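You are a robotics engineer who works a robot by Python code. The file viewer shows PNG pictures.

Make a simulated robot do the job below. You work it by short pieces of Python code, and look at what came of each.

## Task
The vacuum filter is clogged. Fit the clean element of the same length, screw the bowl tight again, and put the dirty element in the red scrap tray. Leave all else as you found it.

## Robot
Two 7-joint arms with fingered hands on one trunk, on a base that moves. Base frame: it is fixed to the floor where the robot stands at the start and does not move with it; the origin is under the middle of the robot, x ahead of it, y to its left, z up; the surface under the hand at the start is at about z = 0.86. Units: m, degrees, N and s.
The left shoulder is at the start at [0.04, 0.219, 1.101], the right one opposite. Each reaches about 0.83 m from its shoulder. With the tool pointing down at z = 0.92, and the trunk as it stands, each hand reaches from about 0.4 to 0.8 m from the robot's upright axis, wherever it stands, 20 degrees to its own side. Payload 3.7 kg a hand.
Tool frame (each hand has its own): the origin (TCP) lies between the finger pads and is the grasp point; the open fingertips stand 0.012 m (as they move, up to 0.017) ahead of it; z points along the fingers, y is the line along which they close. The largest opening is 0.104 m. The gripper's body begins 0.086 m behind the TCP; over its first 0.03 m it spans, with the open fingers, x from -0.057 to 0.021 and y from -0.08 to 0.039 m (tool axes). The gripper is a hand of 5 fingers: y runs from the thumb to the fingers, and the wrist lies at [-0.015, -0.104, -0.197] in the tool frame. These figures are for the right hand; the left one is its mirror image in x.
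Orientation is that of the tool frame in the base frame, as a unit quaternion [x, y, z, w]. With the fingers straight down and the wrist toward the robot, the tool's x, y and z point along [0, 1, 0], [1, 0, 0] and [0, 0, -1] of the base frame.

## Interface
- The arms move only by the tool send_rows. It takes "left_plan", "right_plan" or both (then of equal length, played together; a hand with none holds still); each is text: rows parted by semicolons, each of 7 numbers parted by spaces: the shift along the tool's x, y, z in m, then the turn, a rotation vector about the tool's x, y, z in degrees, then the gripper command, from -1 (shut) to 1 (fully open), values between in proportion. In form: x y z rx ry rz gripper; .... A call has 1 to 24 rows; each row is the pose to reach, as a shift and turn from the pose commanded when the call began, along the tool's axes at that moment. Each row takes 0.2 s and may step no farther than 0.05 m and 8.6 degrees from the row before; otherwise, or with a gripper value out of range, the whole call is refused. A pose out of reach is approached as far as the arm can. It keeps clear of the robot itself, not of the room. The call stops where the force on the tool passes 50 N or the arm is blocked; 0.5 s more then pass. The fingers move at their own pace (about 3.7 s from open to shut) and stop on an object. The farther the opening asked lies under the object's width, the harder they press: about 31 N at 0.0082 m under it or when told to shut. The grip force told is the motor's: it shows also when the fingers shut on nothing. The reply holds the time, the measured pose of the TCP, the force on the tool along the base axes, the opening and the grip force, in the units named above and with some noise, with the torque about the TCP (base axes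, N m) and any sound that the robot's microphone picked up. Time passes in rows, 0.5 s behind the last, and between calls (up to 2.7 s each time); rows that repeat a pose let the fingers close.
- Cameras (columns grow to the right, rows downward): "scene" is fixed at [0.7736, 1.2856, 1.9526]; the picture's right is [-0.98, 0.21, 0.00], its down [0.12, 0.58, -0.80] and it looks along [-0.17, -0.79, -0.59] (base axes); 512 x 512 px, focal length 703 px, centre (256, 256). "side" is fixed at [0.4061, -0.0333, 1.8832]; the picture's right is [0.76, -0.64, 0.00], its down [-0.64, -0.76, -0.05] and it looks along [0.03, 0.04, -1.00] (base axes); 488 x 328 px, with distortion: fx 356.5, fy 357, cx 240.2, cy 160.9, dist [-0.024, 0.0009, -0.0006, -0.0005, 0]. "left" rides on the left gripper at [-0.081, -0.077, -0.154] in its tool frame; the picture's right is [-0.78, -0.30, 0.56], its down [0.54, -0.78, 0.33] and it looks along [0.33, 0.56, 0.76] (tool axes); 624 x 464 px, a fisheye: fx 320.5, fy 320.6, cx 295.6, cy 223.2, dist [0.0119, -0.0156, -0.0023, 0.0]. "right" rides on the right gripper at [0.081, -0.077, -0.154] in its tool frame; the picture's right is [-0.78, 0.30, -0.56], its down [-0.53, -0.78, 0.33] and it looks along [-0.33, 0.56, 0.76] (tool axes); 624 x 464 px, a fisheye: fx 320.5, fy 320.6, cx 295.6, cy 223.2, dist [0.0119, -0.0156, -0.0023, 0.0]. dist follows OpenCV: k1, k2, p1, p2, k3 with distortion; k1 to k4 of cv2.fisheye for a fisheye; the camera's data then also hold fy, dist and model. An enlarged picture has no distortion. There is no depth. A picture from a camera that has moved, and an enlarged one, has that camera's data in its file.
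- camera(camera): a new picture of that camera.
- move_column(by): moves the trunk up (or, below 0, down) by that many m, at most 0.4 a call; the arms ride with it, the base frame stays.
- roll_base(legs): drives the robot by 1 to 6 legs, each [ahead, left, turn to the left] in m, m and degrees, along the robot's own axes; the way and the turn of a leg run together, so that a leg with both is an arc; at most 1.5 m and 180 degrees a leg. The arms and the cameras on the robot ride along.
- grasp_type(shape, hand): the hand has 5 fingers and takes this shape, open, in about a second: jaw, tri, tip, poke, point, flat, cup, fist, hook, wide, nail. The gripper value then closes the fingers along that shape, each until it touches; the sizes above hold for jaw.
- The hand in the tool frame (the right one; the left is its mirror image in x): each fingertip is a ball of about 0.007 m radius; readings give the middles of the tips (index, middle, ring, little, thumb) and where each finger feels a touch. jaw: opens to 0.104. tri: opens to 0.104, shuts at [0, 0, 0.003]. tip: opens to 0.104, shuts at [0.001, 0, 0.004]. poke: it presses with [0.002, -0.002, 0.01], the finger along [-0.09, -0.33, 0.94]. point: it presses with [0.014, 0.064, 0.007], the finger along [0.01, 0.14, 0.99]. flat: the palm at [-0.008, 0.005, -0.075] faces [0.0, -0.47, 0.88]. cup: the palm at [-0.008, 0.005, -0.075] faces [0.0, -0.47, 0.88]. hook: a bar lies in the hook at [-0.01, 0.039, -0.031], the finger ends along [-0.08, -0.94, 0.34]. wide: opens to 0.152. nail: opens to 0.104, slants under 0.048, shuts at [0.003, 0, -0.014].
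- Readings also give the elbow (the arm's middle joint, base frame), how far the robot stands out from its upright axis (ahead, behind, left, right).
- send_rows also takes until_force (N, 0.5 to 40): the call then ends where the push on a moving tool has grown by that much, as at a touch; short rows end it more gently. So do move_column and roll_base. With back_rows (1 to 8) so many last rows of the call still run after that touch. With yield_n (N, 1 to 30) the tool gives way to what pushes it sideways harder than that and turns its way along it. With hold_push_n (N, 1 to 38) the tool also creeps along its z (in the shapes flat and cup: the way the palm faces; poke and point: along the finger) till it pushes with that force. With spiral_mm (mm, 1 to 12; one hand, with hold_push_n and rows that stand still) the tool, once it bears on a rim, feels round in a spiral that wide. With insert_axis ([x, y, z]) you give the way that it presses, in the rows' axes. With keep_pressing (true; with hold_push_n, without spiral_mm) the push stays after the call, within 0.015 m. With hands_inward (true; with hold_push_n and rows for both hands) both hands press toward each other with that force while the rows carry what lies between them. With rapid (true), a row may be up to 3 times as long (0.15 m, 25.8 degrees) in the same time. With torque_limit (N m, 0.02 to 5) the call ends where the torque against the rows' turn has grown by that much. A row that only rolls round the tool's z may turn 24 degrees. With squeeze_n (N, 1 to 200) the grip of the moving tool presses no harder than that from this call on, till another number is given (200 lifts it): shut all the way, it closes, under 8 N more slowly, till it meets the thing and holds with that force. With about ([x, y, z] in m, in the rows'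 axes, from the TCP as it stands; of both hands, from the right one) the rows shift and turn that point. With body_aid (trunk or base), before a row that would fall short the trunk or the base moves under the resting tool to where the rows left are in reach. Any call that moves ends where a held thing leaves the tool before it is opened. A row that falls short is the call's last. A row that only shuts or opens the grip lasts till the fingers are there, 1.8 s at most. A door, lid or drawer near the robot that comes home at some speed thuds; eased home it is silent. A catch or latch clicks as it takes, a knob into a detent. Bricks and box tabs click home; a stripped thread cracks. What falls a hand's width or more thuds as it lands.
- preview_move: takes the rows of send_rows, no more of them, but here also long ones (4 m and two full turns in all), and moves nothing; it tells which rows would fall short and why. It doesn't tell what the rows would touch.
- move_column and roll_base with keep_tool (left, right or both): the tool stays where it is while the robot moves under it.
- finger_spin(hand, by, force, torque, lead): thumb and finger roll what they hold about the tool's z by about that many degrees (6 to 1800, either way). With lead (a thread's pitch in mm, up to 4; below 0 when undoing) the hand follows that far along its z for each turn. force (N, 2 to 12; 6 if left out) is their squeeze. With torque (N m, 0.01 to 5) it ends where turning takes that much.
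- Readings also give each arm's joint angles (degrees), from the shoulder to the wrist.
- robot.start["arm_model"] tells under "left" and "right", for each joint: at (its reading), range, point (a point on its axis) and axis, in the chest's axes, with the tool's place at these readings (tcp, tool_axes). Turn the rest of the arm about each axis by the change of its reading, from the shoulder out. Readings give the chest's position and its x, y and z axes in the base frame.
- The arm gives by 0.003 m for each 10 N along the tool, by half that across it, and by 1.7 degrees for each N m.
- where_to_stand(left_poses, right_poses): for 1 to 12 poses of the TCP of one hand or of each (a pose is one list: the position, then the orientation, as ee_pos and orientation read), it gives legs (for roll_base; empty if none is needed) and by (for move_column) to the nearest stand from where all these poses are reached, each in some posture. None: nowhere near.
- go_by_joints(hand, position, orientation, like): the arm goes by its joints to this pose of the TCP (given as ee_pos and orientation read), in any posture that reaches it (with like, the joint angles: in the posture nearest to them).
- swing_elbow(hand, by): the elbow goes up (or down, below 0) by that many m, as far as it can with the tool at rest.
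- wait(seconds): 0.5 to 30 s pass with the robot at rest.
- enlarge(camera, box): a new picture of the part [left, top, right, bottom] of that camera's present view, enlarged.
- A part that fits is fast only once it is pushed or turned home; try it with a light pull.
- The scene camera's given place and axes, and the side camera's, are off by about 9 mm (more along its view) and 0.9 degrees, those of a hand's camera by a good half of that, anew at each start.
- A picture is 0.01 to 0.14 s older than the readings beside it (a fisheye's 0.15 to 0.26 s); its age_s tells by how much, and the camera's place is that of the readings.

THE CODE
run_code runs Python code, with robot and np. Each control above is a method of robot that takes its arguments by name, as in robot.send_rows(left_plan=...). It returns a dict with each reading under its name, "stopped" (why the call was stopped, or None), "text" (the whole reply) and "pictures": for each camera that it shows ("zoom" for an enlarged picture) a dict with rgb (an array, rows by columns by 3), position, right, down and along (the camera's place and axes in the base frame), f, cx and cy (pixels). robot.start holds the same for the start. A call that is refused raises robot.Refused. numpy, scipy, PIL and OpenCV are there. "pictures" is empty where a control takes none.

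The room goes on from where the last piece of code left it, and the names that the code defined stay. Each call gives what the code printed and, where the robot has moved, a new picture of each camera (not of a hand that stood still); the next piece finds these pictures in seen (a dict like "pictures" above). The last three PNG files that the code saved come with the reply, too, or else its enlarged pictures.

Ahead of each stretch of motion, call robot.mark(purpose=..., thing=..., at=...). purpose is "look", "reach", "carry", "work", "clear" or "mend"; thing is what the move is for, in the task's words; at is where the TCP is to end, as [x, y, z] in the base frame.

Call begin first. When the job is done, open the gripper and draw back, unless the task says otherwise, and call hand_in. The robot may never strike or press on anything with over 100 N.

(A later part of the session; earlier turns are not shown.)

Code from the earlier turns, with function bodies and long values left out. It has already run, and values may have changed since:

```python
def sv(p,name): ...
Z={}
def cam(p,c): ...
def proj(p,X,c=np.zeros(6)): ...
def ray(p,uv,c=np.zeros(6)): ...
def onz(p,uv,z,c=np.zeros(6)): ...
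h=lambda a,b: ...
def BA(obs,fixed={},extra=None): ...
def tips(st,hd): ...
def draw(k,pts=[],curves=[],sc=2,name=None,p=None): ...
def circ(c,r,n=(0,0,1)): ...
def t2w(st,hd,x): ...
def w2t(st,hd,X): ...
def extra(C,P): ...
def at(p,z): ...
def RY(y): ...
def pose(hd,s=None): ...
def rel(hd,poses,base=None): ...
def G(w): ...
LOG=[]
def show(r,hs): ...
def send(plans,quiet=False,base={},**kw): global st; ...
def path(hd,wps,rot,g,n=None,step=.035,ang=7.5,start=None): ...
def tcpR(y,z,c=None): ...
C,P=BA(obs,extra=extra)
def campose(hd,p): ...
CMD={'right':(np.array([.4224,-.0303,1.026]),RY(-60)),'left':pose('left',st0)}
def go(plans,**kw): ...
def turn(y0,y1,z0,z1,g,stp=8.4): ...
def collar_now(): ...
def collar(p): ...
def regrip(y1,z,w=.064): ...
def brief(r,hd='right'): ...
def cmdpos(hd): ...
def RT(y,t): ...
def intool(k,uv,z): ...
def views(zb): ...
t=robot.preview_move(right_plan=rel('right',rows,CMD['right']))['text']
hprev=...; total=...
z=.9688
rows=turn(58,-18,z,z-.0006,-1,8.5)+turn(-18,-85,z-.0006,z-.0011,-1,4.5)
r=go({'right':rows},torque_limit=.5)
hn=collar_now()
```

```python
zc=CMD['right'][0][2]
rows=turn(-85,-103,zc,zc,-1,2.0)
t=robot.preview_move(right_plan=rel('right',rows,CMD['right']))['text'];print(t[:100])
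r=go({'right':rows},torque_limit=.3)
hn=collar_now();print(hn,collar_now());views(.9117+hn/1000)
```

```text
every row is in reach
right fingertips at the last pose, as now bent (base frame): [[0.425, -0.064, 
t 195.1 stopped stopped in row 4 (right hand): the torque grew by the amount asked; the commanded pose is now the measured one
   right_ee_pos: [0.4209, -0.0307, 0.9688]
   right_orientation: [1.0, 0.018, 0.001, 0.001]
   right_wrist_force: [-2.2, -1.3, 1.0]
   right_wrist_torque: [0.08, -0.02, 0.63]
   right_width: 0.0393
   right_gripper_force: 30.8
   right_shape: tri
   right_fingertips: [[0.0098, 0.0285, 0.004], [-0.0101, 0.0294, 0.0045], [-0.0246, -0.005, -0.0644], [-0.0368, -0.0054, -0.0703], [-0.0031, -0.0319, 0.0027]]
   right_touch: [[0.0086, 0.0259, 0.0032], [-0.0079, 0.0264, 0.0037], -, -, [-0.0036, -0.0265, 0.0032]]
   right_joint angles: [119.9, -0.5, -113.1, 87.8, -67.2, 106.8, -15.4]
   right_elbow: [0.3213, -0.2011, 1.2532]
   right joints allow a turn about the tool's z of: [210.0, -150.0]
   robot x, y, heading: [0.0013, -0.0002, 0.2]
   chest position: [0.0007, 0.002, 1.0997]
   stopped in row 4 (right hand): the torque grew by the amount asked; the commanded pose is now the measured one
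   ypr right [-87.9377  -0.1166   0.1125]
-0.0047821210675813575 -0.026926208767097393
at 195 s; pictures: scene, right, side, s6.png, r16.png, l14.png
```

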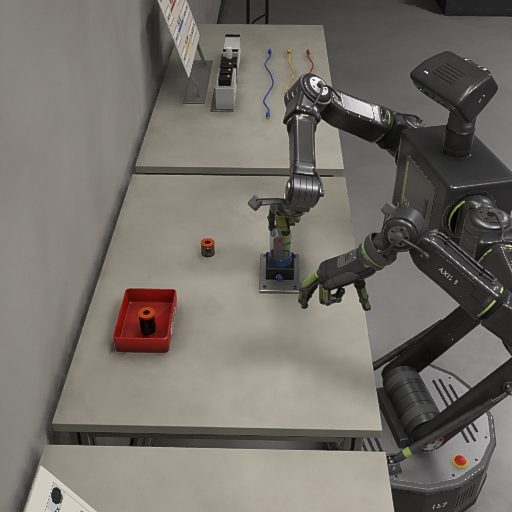

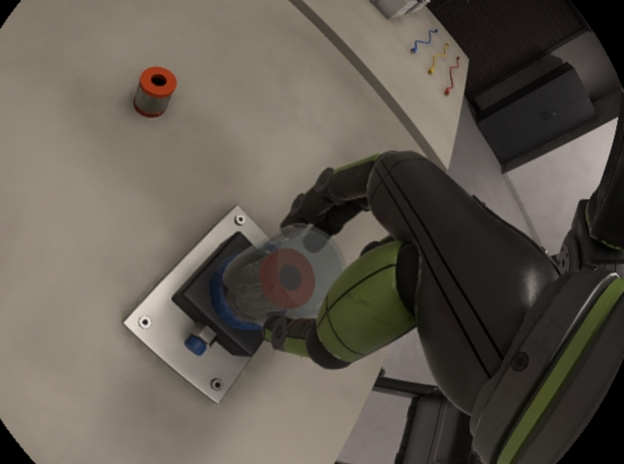

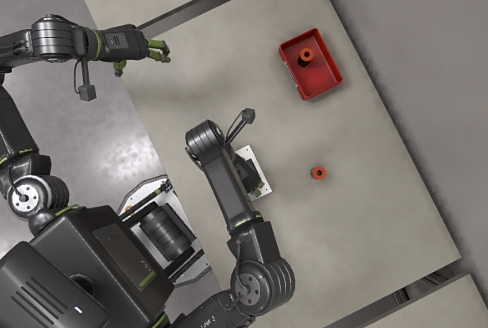

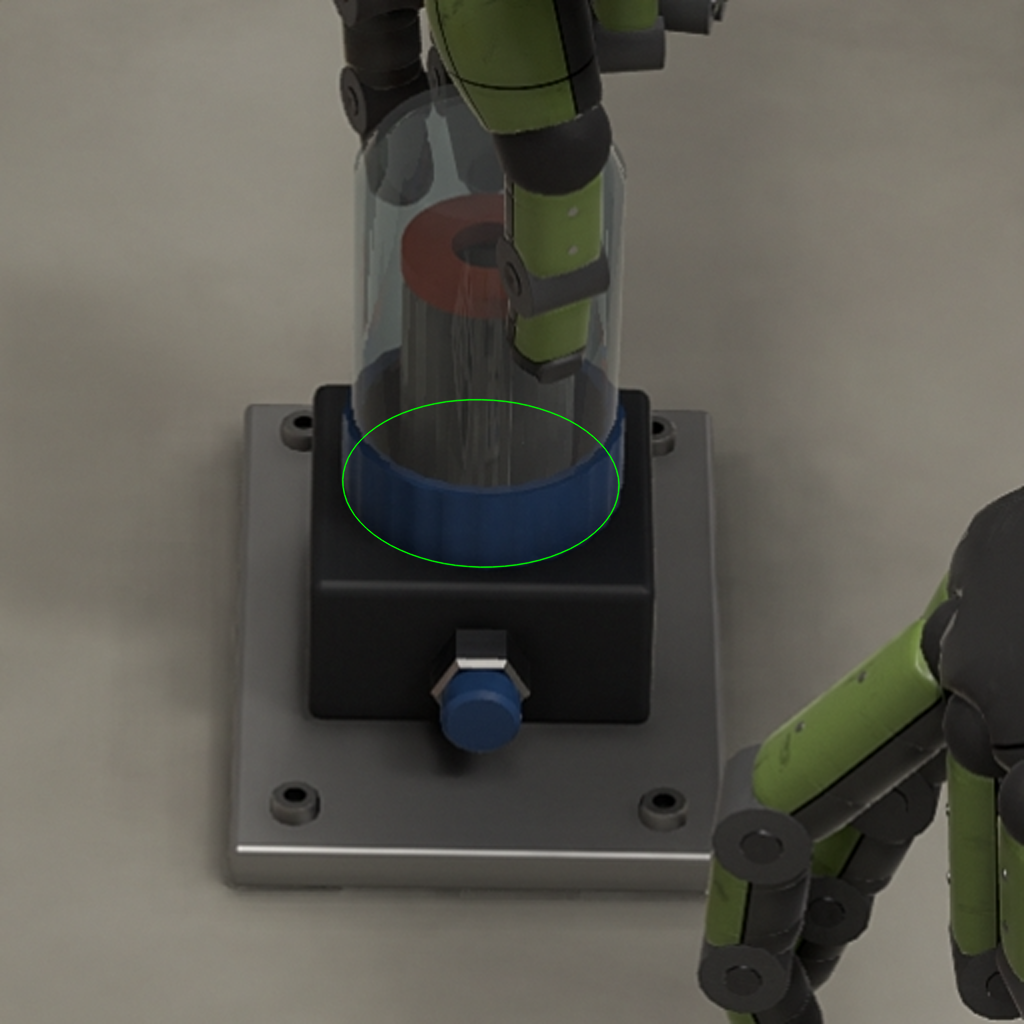

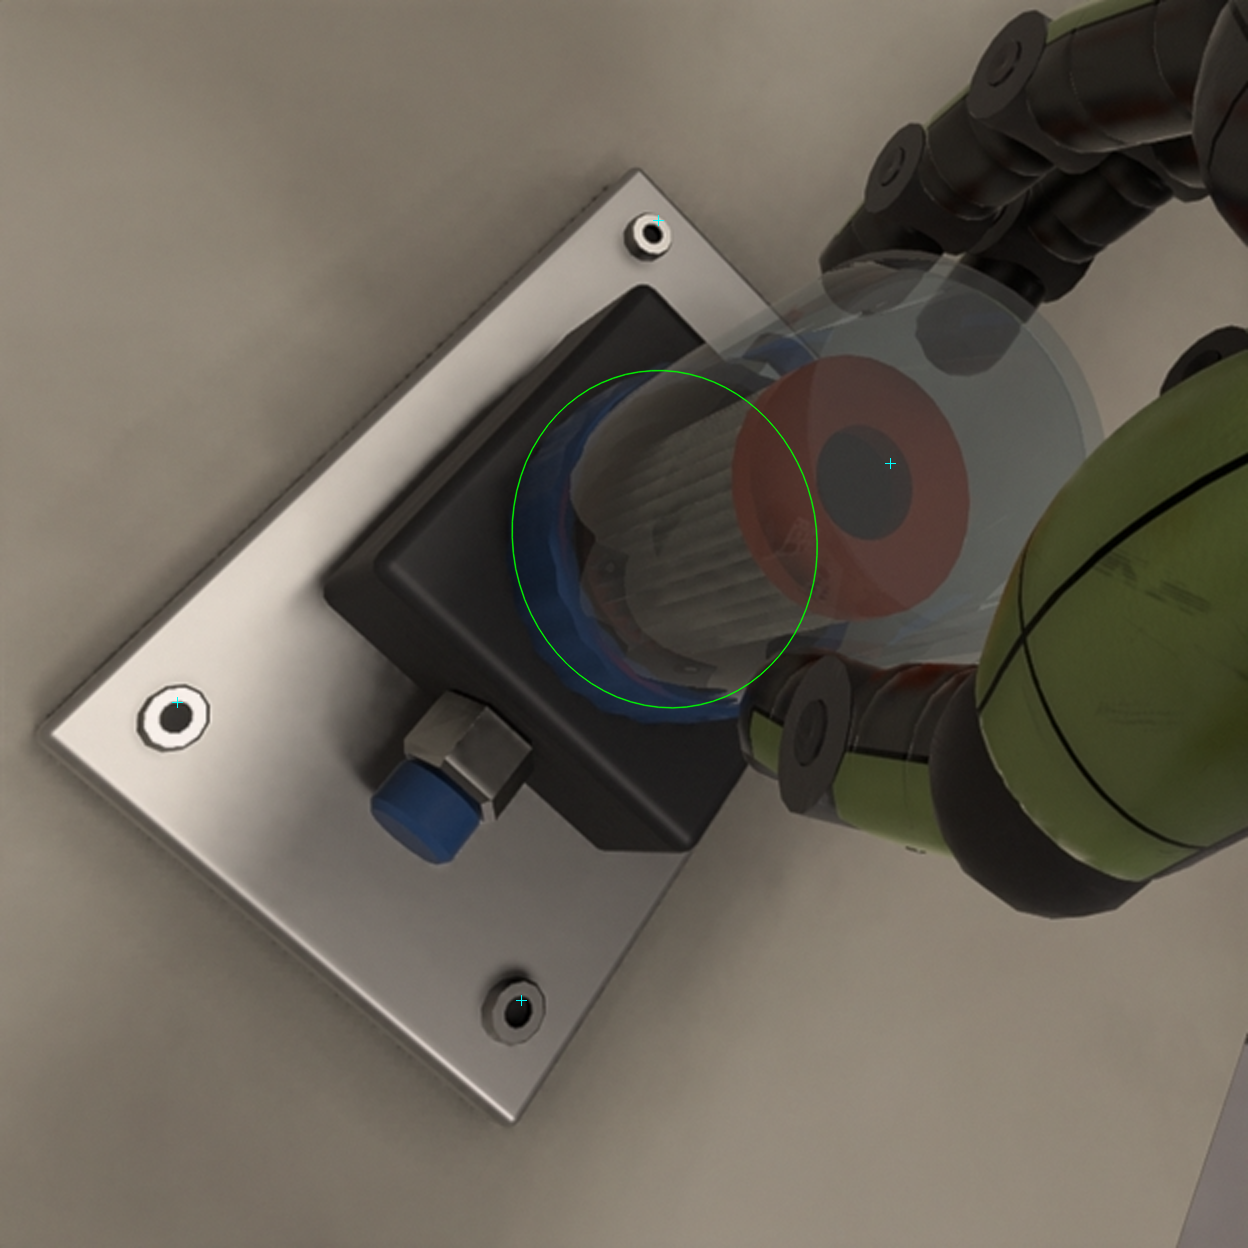

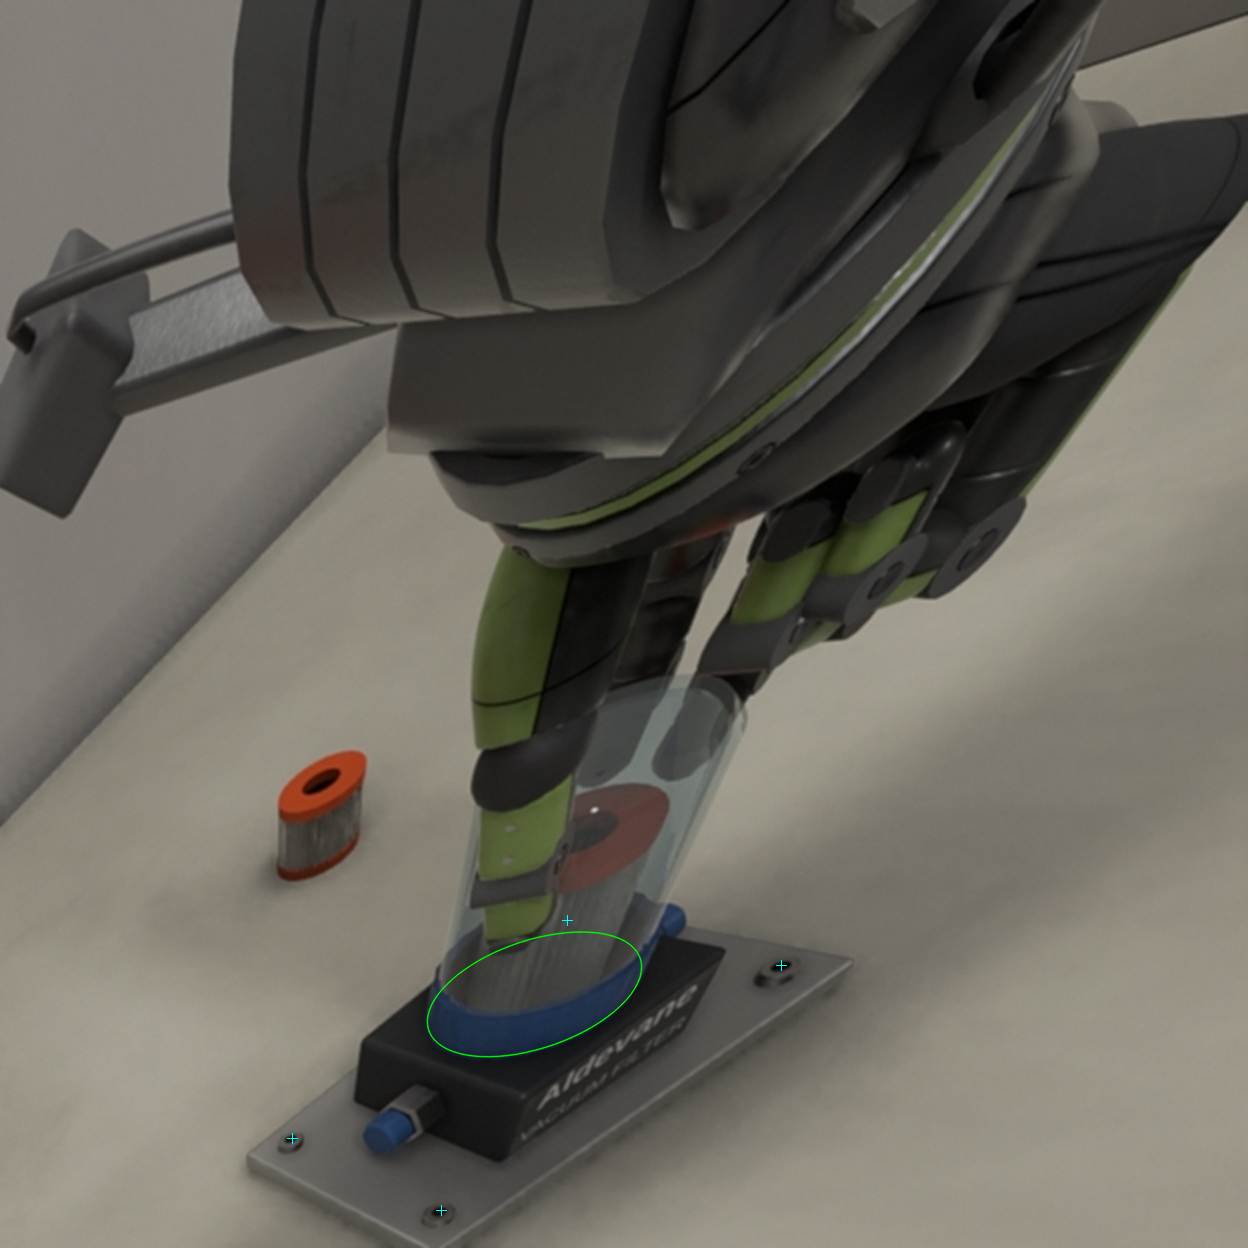

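```python
p,r0=CMD['right'];homeR=np.array([.48,-.24,1.10])
rows=[(p,r0,G(.072))]+[(p+[0,0,dz],RY(y),1) for dz,y in [(.009,-86),(.024,-82),(.042,-77)]]
rows+=path('right',[p+[.003,-.02,.075],homeR],RY(-10),1,start=rows[-1][:2])
t=robot.preview_move(right_plan=rel('right',rows,CMD['right']))['text'];print(len(rows),t[:200]);assert t.startswith('every')
robot.mark(purpose='clear',thing='filter bowl',at=list(homeR))
r=go({'right':rows})
print(collar_now(),collar_now());draw('s6')
Z['s14']=robot.enlarge(camera='scene',box=[100,180,320,400])['pictures']['zoom'];draw('s14',[P['S']])
Z['t6']=robot.enlarge(camera='side',box=[140,18,430,213])['pictures']['zoom'];draw('t6',[P['S']])
known=('time_s','left','right','trunk','robot','stands','chest','stopped')
print([ln for q in LOG for ln in q['text'].split('\n') if not ln.startswith(known)])
```

```text
16 every row is in reach
right fingertips at the last pose, as now bent (base frame): [[0.507, -0.238, 1.096], [0.504, -0.257, 1.096], [0.467, -0.266, 1.165], [0.463, -0.278, 1.17], [0.445, -0.239, 1.097
t 199.4 stopped None
   right_ee_pos: [0.4765, -0.2433, 1.1004]
   right_orientation: [0.774, 0.633, 0.001, 0.0]
   right_wrist_force: [-0.3, 0.7, -1.0]
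   right_wrist_torque: [0.01, -0.01, -0.03]
   right_width: 0.1033
   right_gripper_force: 0.1
   right_shape: tri
   right_fingertips: [[0.0075, 0.0566, 0.0032], [-0.0093, 0.0592, 0.0041], [-0.0251, -0.0066, -0.0543], [-0.0362, -0.0078, -0.0619], [-0.0003, -0.0601, 0.0024]]
   right_joint angles: [136.6, 53.1, -110.1, 109.8, -92.2, 82.3, -114.6]
   right_elbow: [0.1849, -0.4618, 1.2446]
   right joints allow a turn about the tool's z of: [120.0, -40.0]
   robot x, y, heading: [0.0013, -0.0002, 0.2]
   chest position: [0.0018, 0.0009, 1.1004]
   ypr right [-11.4454  -0.0726   0.0887]
0.017187422425068988 0.0010046637299865324
[]
at 199 s; pictures: scene, right, side, s6.png, s14.png, t6.png
```

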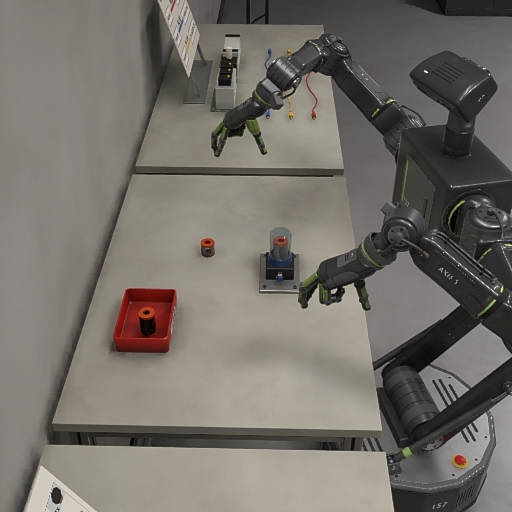

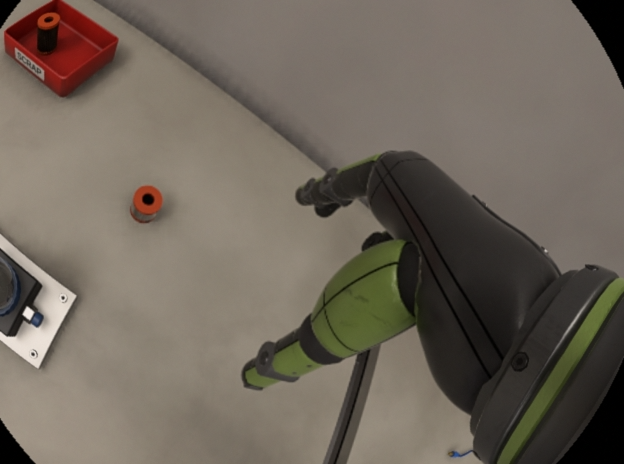

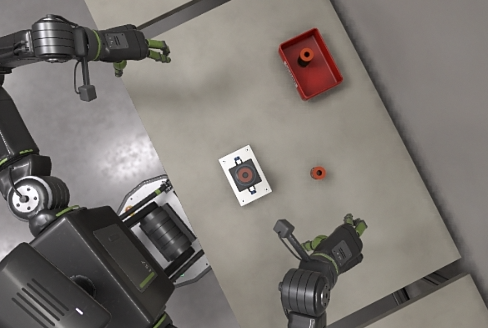

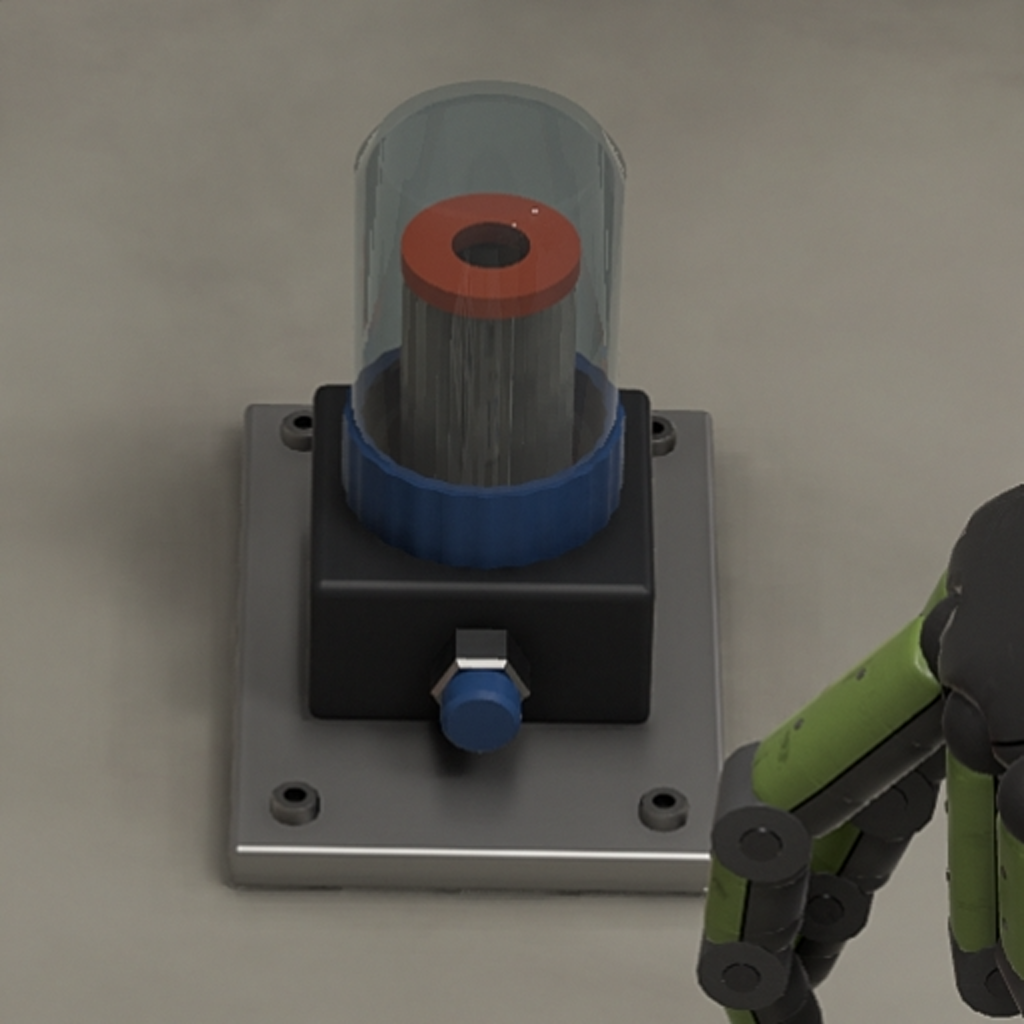

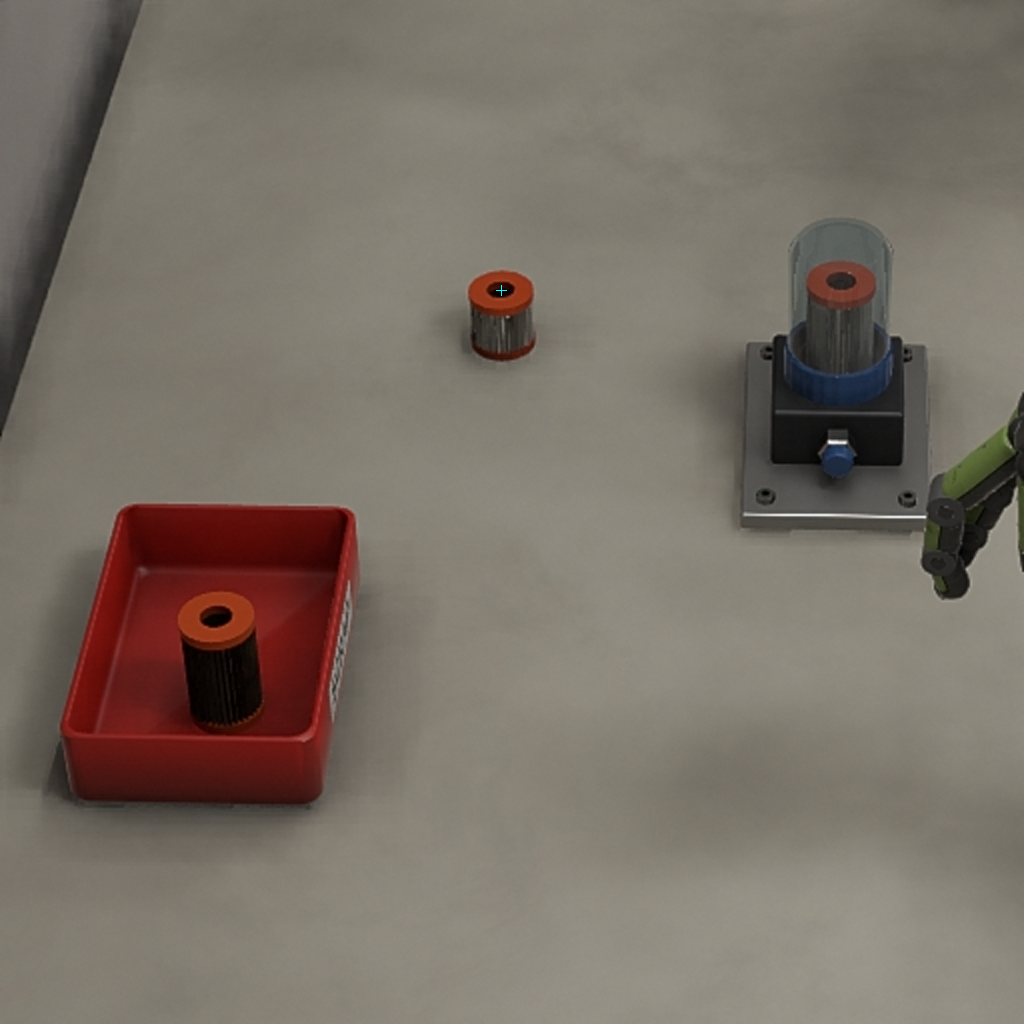

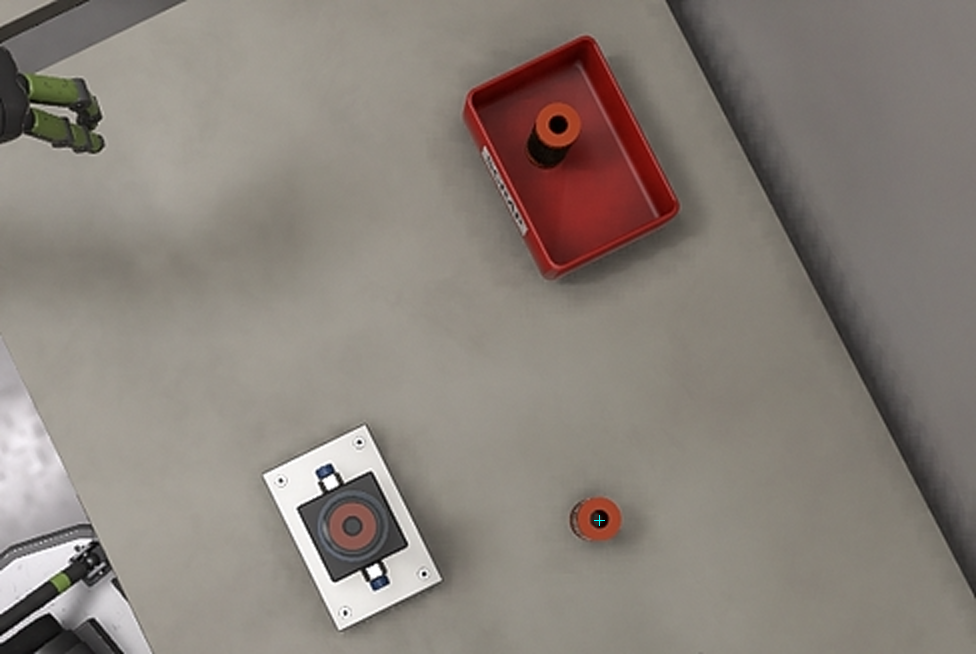

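Request:
hand_in()

```text
Handed in.
```

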